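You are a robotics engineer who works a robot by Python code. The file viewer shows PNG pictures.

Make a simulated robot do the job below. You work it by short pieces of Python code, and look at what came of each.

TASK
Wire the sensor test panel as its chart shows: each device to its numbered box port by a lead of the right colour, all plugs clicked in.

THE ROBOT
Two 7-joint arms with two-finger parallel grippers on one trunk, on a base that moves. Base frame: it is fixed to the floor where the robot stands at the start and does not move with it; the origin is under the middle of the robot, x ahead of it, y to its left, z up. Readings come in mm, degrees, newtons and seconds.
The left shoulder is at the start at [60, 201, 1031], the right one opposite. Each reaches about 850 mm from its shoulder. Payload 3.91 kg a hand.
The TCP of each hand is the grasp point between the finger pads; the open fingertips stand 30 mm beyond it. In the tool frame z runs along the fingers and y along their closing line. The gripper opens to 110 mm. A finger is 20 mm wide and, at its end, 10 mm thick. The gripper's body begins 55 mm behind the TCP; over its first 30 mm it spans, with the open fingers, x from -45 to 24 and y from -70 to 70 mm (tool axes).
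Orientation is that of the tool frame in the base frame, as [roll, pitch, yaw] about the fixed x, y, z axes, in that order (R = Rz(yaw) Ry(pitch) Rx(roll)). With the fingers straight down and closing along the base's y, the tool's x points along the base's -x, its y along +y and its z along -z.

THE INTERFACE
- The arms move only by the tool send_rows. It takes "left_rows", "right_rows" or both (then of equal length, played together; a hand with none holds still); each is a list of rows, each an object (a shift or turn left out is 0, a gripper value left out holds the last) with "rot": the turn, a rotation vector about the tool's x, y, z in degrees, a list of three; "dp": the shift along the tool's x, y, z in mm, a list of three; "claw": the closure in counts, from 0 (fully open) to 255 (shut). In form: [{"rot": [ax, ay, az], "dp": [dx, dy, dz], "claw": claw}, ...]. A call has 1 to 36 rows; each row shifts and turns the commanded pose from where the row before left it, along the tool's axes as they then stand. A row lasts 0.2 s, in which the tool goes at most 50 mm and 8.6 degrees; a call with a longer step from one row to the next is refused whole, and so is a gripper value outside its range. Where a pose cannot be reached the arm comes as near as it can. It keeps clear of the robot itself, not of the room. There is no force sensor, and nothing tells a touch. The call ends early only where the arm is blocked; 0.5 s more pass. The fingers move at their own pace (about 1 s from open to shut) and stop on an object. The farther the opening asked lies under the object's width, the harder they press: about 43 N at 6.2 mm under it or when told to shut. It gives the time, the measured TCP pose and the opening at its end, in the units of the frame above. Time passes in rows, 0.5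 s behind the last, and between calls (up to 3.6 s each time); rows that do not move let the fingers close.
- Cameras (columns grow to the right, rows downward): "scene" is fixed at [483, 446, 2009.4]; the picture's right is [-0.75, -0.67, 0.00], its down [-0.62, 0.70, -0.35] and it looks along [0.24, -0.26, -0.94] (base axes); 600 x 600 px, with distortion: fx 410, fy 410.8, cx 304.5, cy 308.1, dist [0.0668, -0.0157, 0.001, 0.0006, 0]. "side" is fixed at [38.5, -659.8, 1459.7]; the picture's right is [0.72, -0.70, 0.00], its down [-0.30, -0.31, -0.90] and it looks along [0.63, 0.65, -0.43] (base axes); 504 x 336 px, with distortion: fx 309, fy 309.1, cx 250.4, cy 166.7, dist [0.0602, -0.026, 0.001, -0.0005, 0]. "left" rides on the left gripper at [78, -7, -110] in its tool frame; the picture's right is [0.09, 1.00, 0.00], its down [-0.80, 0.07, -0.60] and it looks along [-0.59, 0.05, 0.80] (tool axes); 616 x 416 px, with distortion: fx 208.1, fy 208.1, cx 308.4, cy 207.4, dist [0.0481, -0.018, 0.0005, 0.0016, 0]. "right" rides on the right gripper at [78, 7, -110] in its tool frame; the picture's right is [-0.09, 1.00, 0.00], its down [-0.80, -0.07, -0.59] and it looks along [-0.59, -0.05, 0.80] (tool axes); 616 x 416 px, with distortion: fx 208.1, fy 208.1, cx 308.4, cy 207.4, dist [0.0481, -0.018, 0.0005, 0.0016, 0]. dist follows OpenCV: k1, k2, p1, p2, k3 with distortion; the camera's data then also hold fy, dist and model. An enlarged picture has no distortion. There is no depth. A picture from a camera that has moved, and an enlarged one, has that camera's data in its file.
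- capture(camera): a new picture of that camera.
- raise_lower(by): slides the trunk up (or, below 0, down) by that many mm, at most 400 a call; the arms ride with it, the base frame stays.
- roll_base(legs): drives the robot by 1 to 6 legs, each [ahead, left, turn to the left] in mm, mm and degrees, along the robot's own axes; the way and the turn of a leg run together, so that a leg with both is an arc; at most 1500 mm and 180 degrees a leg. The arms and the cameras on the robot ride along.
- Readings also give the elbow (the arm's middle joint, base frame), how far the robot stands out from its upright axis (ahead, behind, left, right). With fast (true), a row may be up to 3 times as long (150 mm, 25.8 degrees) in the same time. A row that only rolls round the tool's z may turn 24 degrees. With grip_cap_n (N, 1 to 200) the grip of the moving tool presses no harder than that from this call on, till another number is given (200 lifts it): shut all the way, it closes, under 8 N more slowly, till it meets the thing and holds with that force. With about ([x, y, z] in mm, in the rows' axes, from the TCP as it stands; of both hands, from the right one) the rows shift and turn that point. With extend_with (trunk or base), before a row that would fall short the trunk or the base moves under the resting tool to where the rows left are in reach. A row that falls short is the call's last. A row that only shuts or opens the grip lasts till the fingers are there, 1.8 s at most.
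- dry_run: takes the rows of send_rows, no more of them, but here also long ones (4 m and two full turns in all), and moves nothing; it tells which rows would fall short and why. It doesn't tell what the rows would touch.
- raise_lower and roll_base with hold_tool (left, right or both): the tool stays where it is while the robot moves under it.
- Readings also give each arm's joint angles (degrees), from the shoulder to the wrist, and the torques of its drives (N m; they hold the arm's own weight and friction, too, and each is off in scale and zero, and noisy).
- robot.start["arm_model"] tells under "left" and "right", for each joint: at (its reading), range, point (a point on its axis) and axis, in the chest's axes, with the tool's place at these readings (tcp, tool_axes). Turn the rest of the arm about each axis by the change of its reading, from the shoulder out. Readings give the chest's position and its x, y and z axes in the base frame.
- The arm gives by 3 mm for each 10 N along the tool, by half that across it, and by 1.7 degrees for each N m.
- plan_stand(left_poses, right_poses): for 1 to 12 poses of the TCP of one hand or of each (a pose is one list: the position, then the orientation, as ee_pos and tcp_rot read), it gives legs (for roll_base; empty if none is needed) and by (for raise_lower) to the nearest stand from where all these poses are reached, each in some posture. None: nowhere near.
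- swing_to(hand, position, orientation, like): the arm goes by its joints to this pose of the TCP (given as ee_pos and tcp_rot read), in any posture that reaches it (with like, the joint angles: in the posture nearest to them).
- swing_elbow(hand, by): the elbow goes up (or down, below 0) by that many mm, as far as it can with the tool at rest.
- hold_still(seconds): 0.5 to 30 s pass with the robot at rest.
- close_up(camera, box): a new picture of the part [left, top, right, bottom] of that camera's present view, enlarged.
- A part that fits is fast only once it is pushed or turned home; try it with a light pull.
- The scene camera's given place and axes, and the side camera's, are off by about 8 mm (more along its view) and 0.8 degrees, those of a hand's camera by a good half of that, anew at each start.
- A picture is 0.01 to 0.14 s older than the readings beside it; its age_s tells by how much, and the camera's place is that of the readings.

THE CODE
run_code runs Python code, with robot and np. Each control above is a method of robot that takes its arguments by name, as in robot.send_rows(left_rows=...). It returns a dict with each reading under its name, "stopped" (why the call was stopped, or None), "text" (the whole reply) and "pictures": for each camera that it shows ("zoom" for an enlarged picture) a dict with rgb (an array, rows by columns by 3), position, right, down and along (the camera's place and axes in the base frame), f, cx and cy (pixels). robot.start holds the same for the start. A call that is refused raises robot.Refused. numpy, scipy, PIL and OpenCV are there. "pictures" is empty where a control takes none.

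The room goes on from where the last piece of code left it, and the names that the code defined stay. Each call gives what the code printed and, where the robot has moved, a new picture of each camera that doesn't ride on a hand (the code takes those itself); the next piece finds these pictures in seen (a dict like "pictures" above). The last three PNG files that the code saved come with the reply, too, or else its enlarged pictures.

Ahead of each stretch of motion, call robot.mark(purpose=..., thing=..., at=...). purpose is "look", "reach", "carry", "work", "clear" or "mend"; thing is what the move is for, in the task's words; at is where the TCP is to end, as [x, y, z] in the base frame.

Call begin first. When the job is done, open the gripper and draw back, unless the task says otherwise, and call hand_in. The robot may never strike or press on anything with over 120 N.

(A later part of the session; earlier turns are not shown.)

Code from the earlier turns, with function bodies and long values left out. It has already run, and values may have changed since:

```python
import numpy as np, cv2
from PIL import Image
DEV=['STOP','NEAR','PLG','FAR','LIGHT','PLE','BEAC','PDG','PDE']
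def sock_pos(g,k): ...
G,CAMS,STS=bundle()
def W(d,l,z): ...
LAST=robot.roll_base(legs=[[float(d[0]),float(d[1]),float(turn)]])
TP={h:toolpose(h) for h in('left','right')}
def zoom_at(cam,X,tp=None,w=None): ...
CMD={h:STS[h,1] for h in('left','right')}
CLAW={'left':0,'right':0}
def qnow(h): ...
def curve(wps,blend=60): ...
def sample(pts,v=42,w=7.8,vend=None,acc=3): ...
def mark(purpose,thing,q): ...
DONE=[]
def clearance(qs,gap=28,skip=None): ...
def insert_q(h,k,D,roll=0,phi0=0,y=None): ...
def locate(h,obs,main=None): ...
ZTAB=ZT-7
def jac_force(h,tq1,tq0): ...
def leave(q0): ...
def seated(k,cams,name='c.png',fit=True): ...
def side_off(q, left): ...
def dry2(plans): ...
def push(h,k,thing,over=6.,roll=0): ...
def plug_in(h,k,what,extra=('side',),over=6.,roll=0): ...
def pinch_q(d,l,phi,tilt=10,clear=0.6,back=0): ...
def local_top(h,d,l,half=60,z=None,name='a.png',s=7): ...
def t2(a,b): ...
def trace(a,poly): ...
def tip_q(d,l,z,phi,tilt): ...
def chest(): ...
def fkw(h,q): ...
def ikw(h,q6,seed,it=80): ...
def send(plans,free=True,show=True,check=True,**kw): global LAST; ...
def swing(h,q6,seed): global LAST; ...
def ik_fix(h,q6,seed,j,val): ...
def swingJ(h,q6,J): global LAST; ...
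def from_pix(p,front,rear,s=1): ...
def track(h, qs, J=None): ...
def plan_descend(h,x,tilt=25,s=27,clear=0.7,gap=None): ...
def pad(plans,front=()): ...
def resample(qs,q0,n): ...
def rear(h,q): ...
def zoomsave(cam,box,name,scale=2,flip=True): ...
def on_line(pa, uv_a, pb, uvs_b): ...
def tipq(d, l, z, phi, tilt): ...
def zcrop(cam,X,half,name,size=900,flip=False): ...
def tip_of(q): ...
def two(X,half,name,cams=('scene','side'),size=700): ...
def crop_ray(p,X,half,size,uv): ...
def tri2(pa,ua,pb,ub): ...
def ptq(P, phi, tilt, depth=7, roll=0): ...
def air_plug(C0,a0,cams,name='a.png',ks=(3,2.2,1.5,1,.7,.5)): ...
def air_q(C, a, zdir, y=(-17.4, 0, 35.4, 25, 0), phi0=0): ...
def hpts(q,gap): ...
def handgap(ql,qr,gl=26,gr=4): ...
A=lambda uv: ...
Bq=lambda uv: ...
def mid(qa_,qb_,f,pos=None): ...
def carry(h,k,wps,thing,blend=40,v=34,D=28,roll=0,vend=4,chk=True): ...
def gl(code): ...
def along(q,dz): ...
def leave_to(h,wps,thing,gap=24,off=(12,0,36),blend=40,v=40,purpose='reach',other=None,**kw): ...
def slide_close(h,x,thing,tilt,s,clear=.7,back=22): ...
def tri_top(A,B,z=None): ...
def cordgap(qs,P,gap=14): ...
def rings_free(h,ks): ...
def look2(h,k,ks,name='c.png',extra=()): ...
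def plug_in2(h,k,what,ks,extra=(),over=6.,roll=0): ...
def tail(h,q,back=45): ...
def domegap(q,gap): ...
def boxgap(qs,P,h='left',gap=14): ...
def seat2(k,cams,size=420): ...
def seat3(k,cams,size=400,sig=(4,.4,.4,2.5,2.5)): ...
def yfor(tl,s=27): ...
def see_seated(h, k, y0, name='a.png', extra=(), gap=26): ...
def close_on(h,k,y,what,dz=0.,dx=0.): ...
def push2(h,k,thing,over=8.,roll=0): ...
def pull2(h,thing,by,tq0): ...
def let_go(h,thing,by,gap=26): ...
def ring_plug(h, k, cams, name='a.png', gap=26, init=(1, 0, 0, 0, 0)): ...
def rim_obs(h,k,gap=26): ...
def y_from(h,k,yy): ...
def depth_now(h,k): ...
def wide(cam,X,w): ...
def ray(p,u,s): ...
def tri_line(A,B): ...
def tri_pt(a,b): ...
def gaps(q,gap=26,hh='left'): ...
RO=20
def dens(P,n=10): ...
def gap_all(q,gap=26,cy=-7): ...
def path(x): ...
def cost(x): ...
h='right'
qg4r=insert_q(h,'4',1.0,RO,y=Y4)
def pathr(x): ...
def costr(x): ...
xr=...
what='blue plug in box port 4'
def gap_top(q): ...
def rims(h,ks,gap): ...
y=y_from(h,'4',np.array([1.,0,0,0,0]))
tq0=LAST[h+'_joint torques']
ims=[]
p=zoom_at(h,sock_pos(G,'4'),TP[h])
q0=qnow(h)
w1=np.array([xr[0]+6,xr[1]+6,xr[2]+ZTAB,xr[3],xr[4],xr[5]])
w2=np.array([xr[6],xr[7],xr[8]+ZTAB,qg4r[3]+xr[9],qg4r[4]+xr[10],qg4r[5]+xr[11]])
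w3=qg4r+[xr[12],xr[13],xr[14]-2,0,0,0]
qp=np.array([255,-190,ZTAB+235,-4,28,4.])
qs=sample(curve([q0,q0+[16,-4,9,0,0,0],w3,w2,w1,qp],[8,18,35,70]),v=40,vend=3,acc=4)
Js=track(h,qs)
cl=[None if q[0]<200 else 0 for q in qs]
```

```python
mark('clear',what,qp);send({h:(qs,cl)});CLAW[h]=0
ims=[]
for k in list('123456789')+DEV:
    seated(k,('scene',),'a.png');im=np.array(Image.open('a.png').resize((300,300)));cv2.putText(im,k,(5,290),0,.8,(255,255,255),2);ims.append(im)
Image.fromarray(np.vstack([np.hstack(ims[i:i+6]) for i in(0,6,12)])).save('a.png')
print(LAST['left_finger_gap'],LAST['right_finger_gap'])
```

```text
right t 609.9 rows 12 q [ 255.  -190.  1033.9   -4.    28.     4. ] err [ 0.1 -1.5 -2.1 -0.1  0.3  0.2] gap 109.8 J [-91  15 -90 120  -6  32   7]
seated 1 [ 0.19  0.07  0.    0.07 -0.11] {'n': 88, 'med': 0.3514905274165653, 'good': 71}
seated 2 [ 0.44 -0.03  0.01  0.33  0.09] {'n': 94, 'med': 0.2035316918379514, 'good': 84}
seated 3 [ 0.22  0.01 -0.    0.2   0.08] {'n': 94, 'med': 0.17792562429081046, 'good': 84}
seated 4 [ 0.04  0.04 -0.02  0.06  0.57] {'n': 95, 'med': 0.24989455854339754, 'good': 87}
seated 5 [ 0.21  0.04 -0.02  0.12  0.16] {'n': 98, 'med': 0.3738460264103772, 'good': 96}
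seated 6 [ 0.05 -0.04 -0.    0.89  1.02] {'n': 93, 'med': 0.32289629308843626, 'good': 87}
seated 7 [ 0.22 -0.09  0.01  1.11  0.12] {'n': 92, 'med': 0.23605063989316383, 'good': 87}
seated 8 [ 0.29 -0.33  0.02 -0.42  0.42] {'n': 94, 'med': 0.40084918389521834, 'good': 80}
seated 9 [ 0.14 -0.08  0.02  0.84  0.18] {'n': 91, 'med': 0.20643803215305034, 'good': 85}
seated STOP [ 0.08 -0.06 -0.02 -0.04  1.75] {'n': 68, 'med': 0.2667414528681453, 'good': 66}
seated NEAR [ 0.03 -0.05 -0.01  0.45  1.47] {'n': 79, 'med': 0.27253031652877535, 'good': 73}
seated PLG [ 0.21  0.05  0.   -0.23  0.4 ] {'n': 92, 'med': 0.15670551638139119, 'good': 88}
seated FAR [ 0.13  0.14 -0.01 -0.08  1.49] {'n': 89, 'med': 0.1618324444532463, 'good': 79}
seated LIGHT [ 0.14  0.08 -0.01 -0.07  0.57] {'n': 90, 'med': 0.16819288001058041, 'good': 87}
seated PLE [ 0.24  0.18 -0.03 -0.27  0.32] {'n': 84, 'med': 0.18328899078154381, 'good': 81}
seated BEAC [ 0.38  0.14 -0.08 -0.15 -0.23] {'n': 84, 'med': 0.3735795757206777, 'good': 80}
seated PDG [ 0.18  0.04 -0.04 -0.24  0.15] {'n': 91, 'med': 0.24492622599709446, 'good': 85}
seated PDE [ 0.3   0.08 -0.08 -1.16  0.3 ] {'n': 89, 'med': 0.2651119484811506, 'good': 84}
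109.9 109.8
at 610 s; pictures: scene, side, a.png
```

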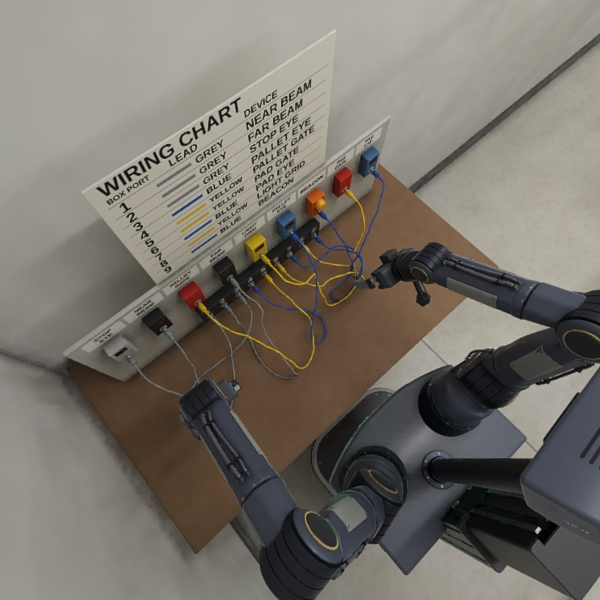

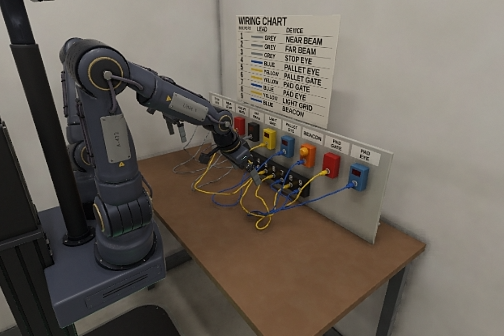

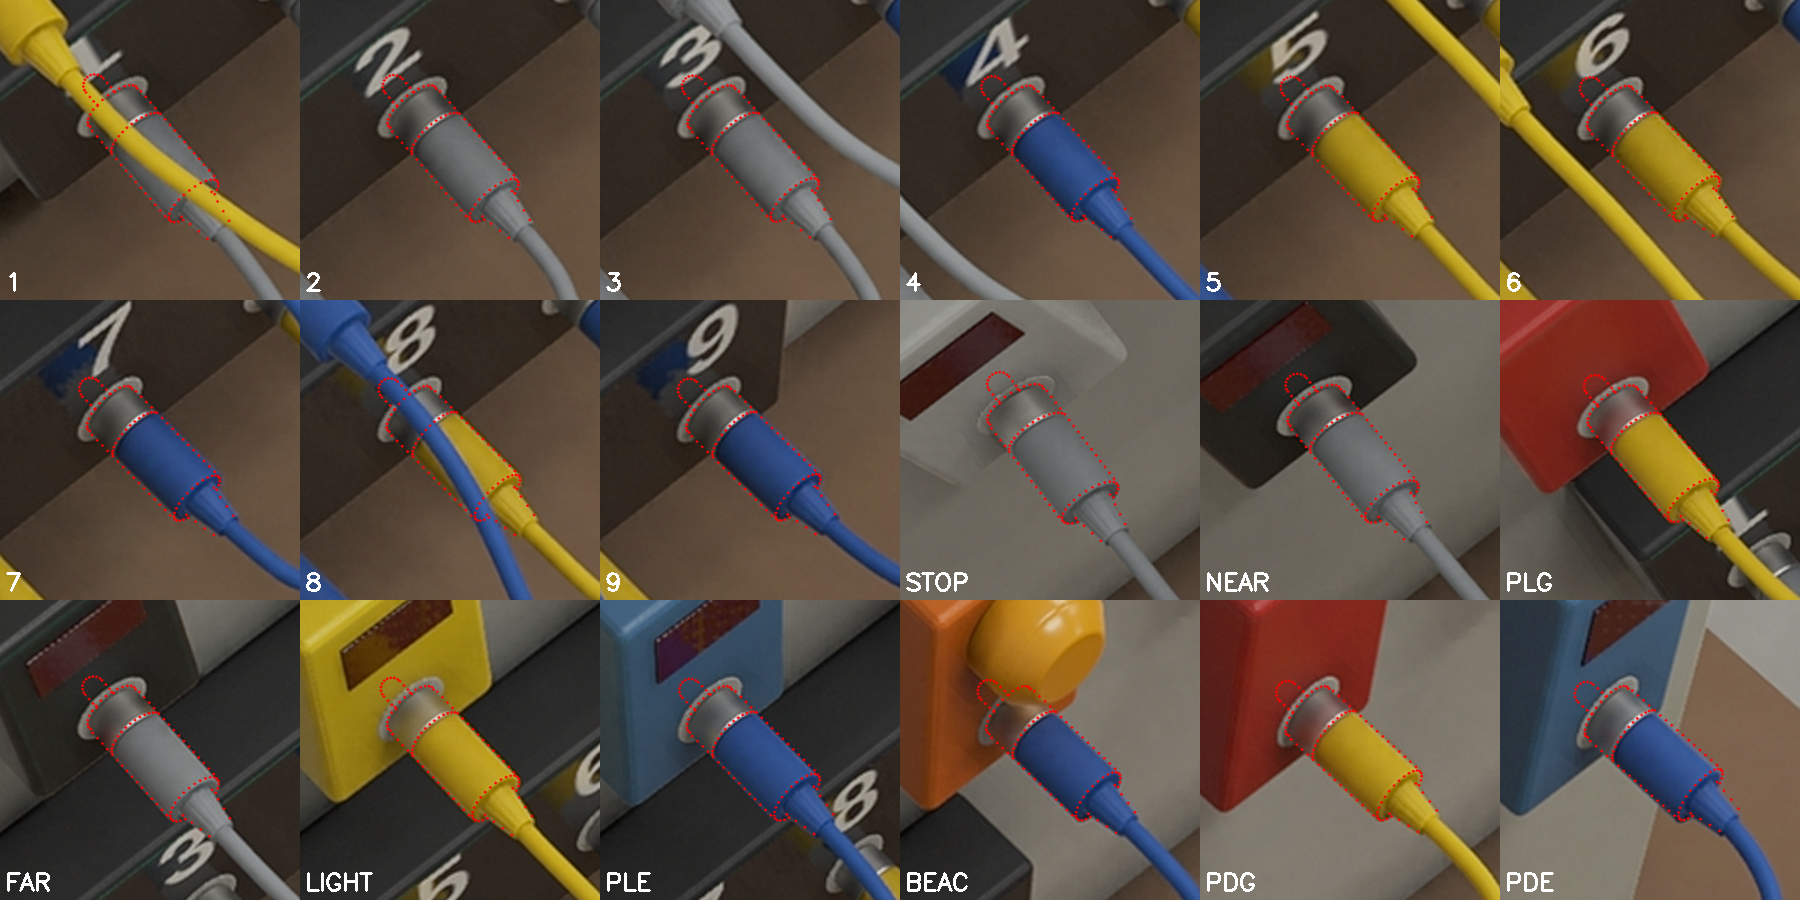

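```python
p=wide('scene',W(110,-220,ZTAB+90),150);Image.fromarray(p['rgb']).resize((1200,1200),Image.BICUBIC).save('a.png')
p=wide('side',W(130,-220,ZTAB+90),150);im=Image.fromarray(p['rgb']);im.resize((1300,int(1300*im.height/im.width)),Image.BICUBIC).save('b.png')
r=robot.close_up(camera='scene',box=[60,60,400,400]);Image.fromarray(r['pictures']['zoom']['rgb']).resize((1200,1200),Image.BICUBIC).save('c.png')
```

```text
at 610 s; pictures: a.png, b.png, c.png
```

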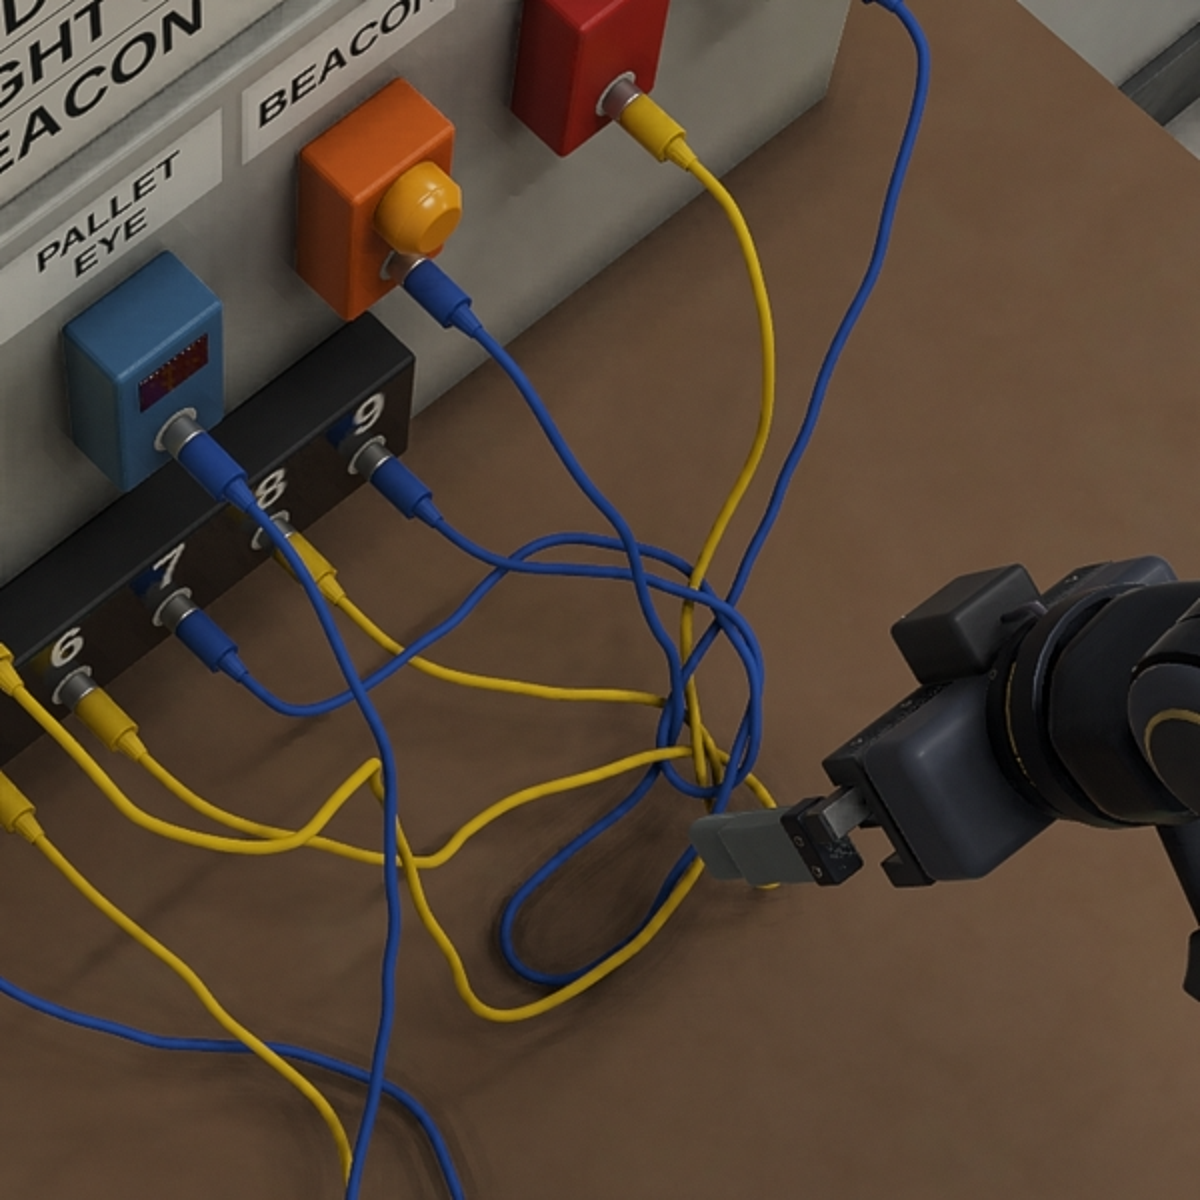

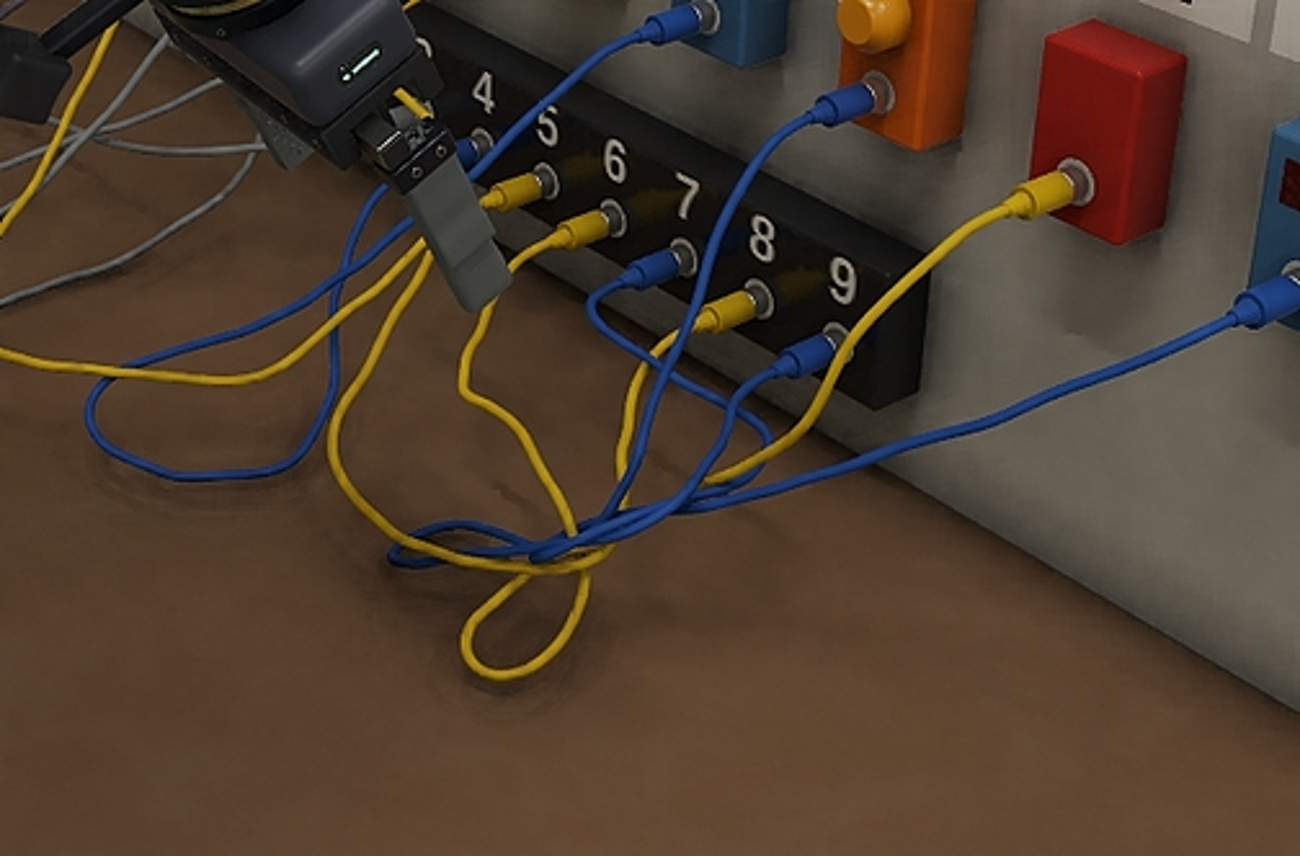

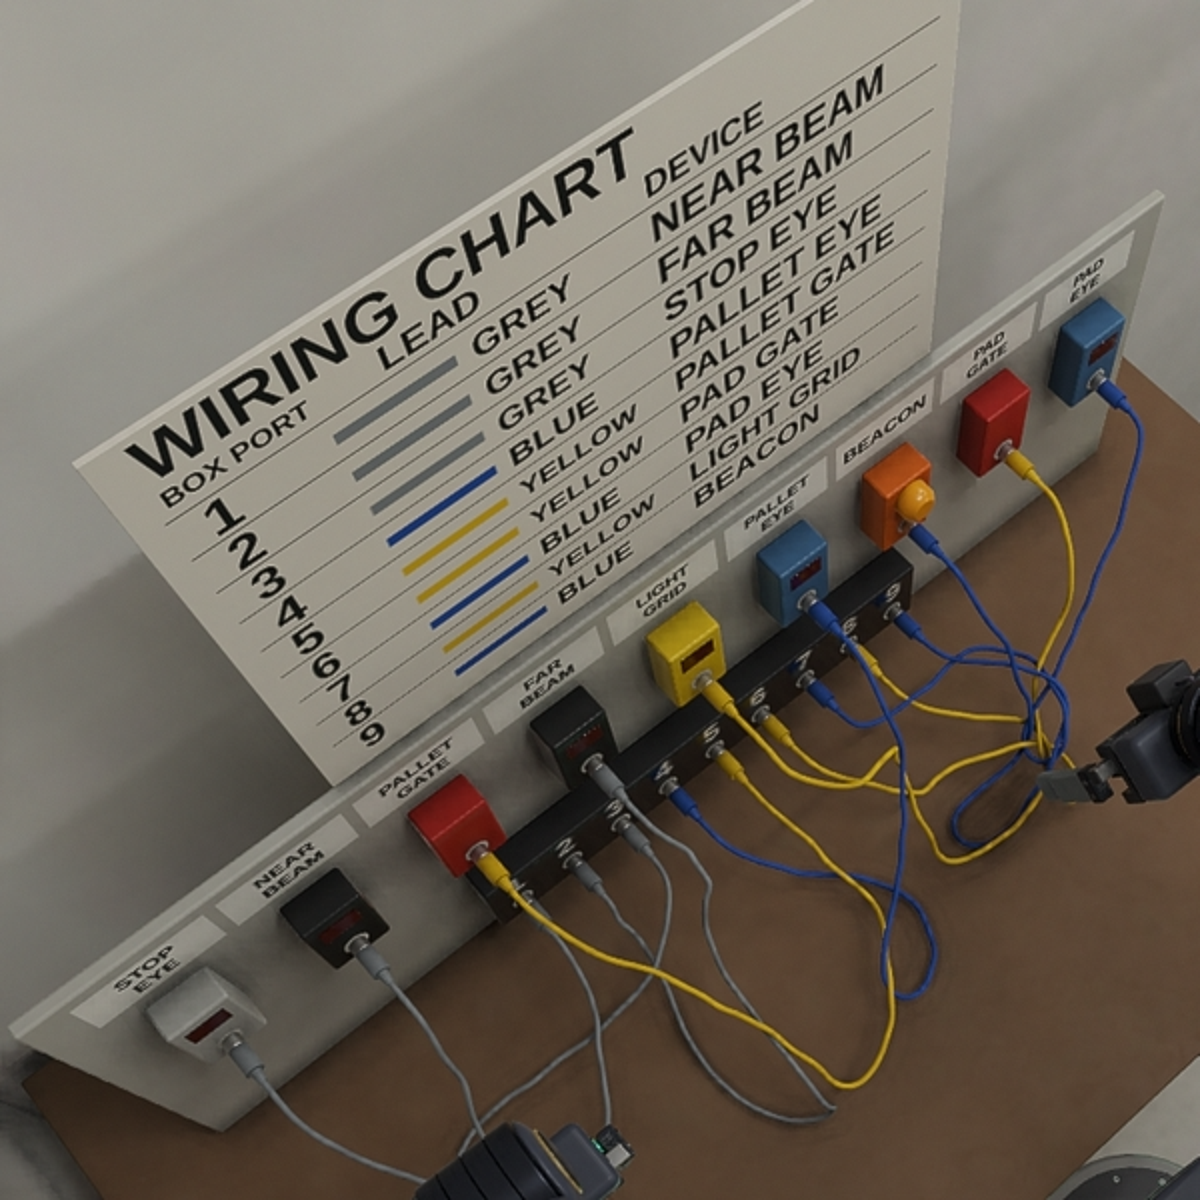

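Request:
hand_in()

```text
Handed in.
```

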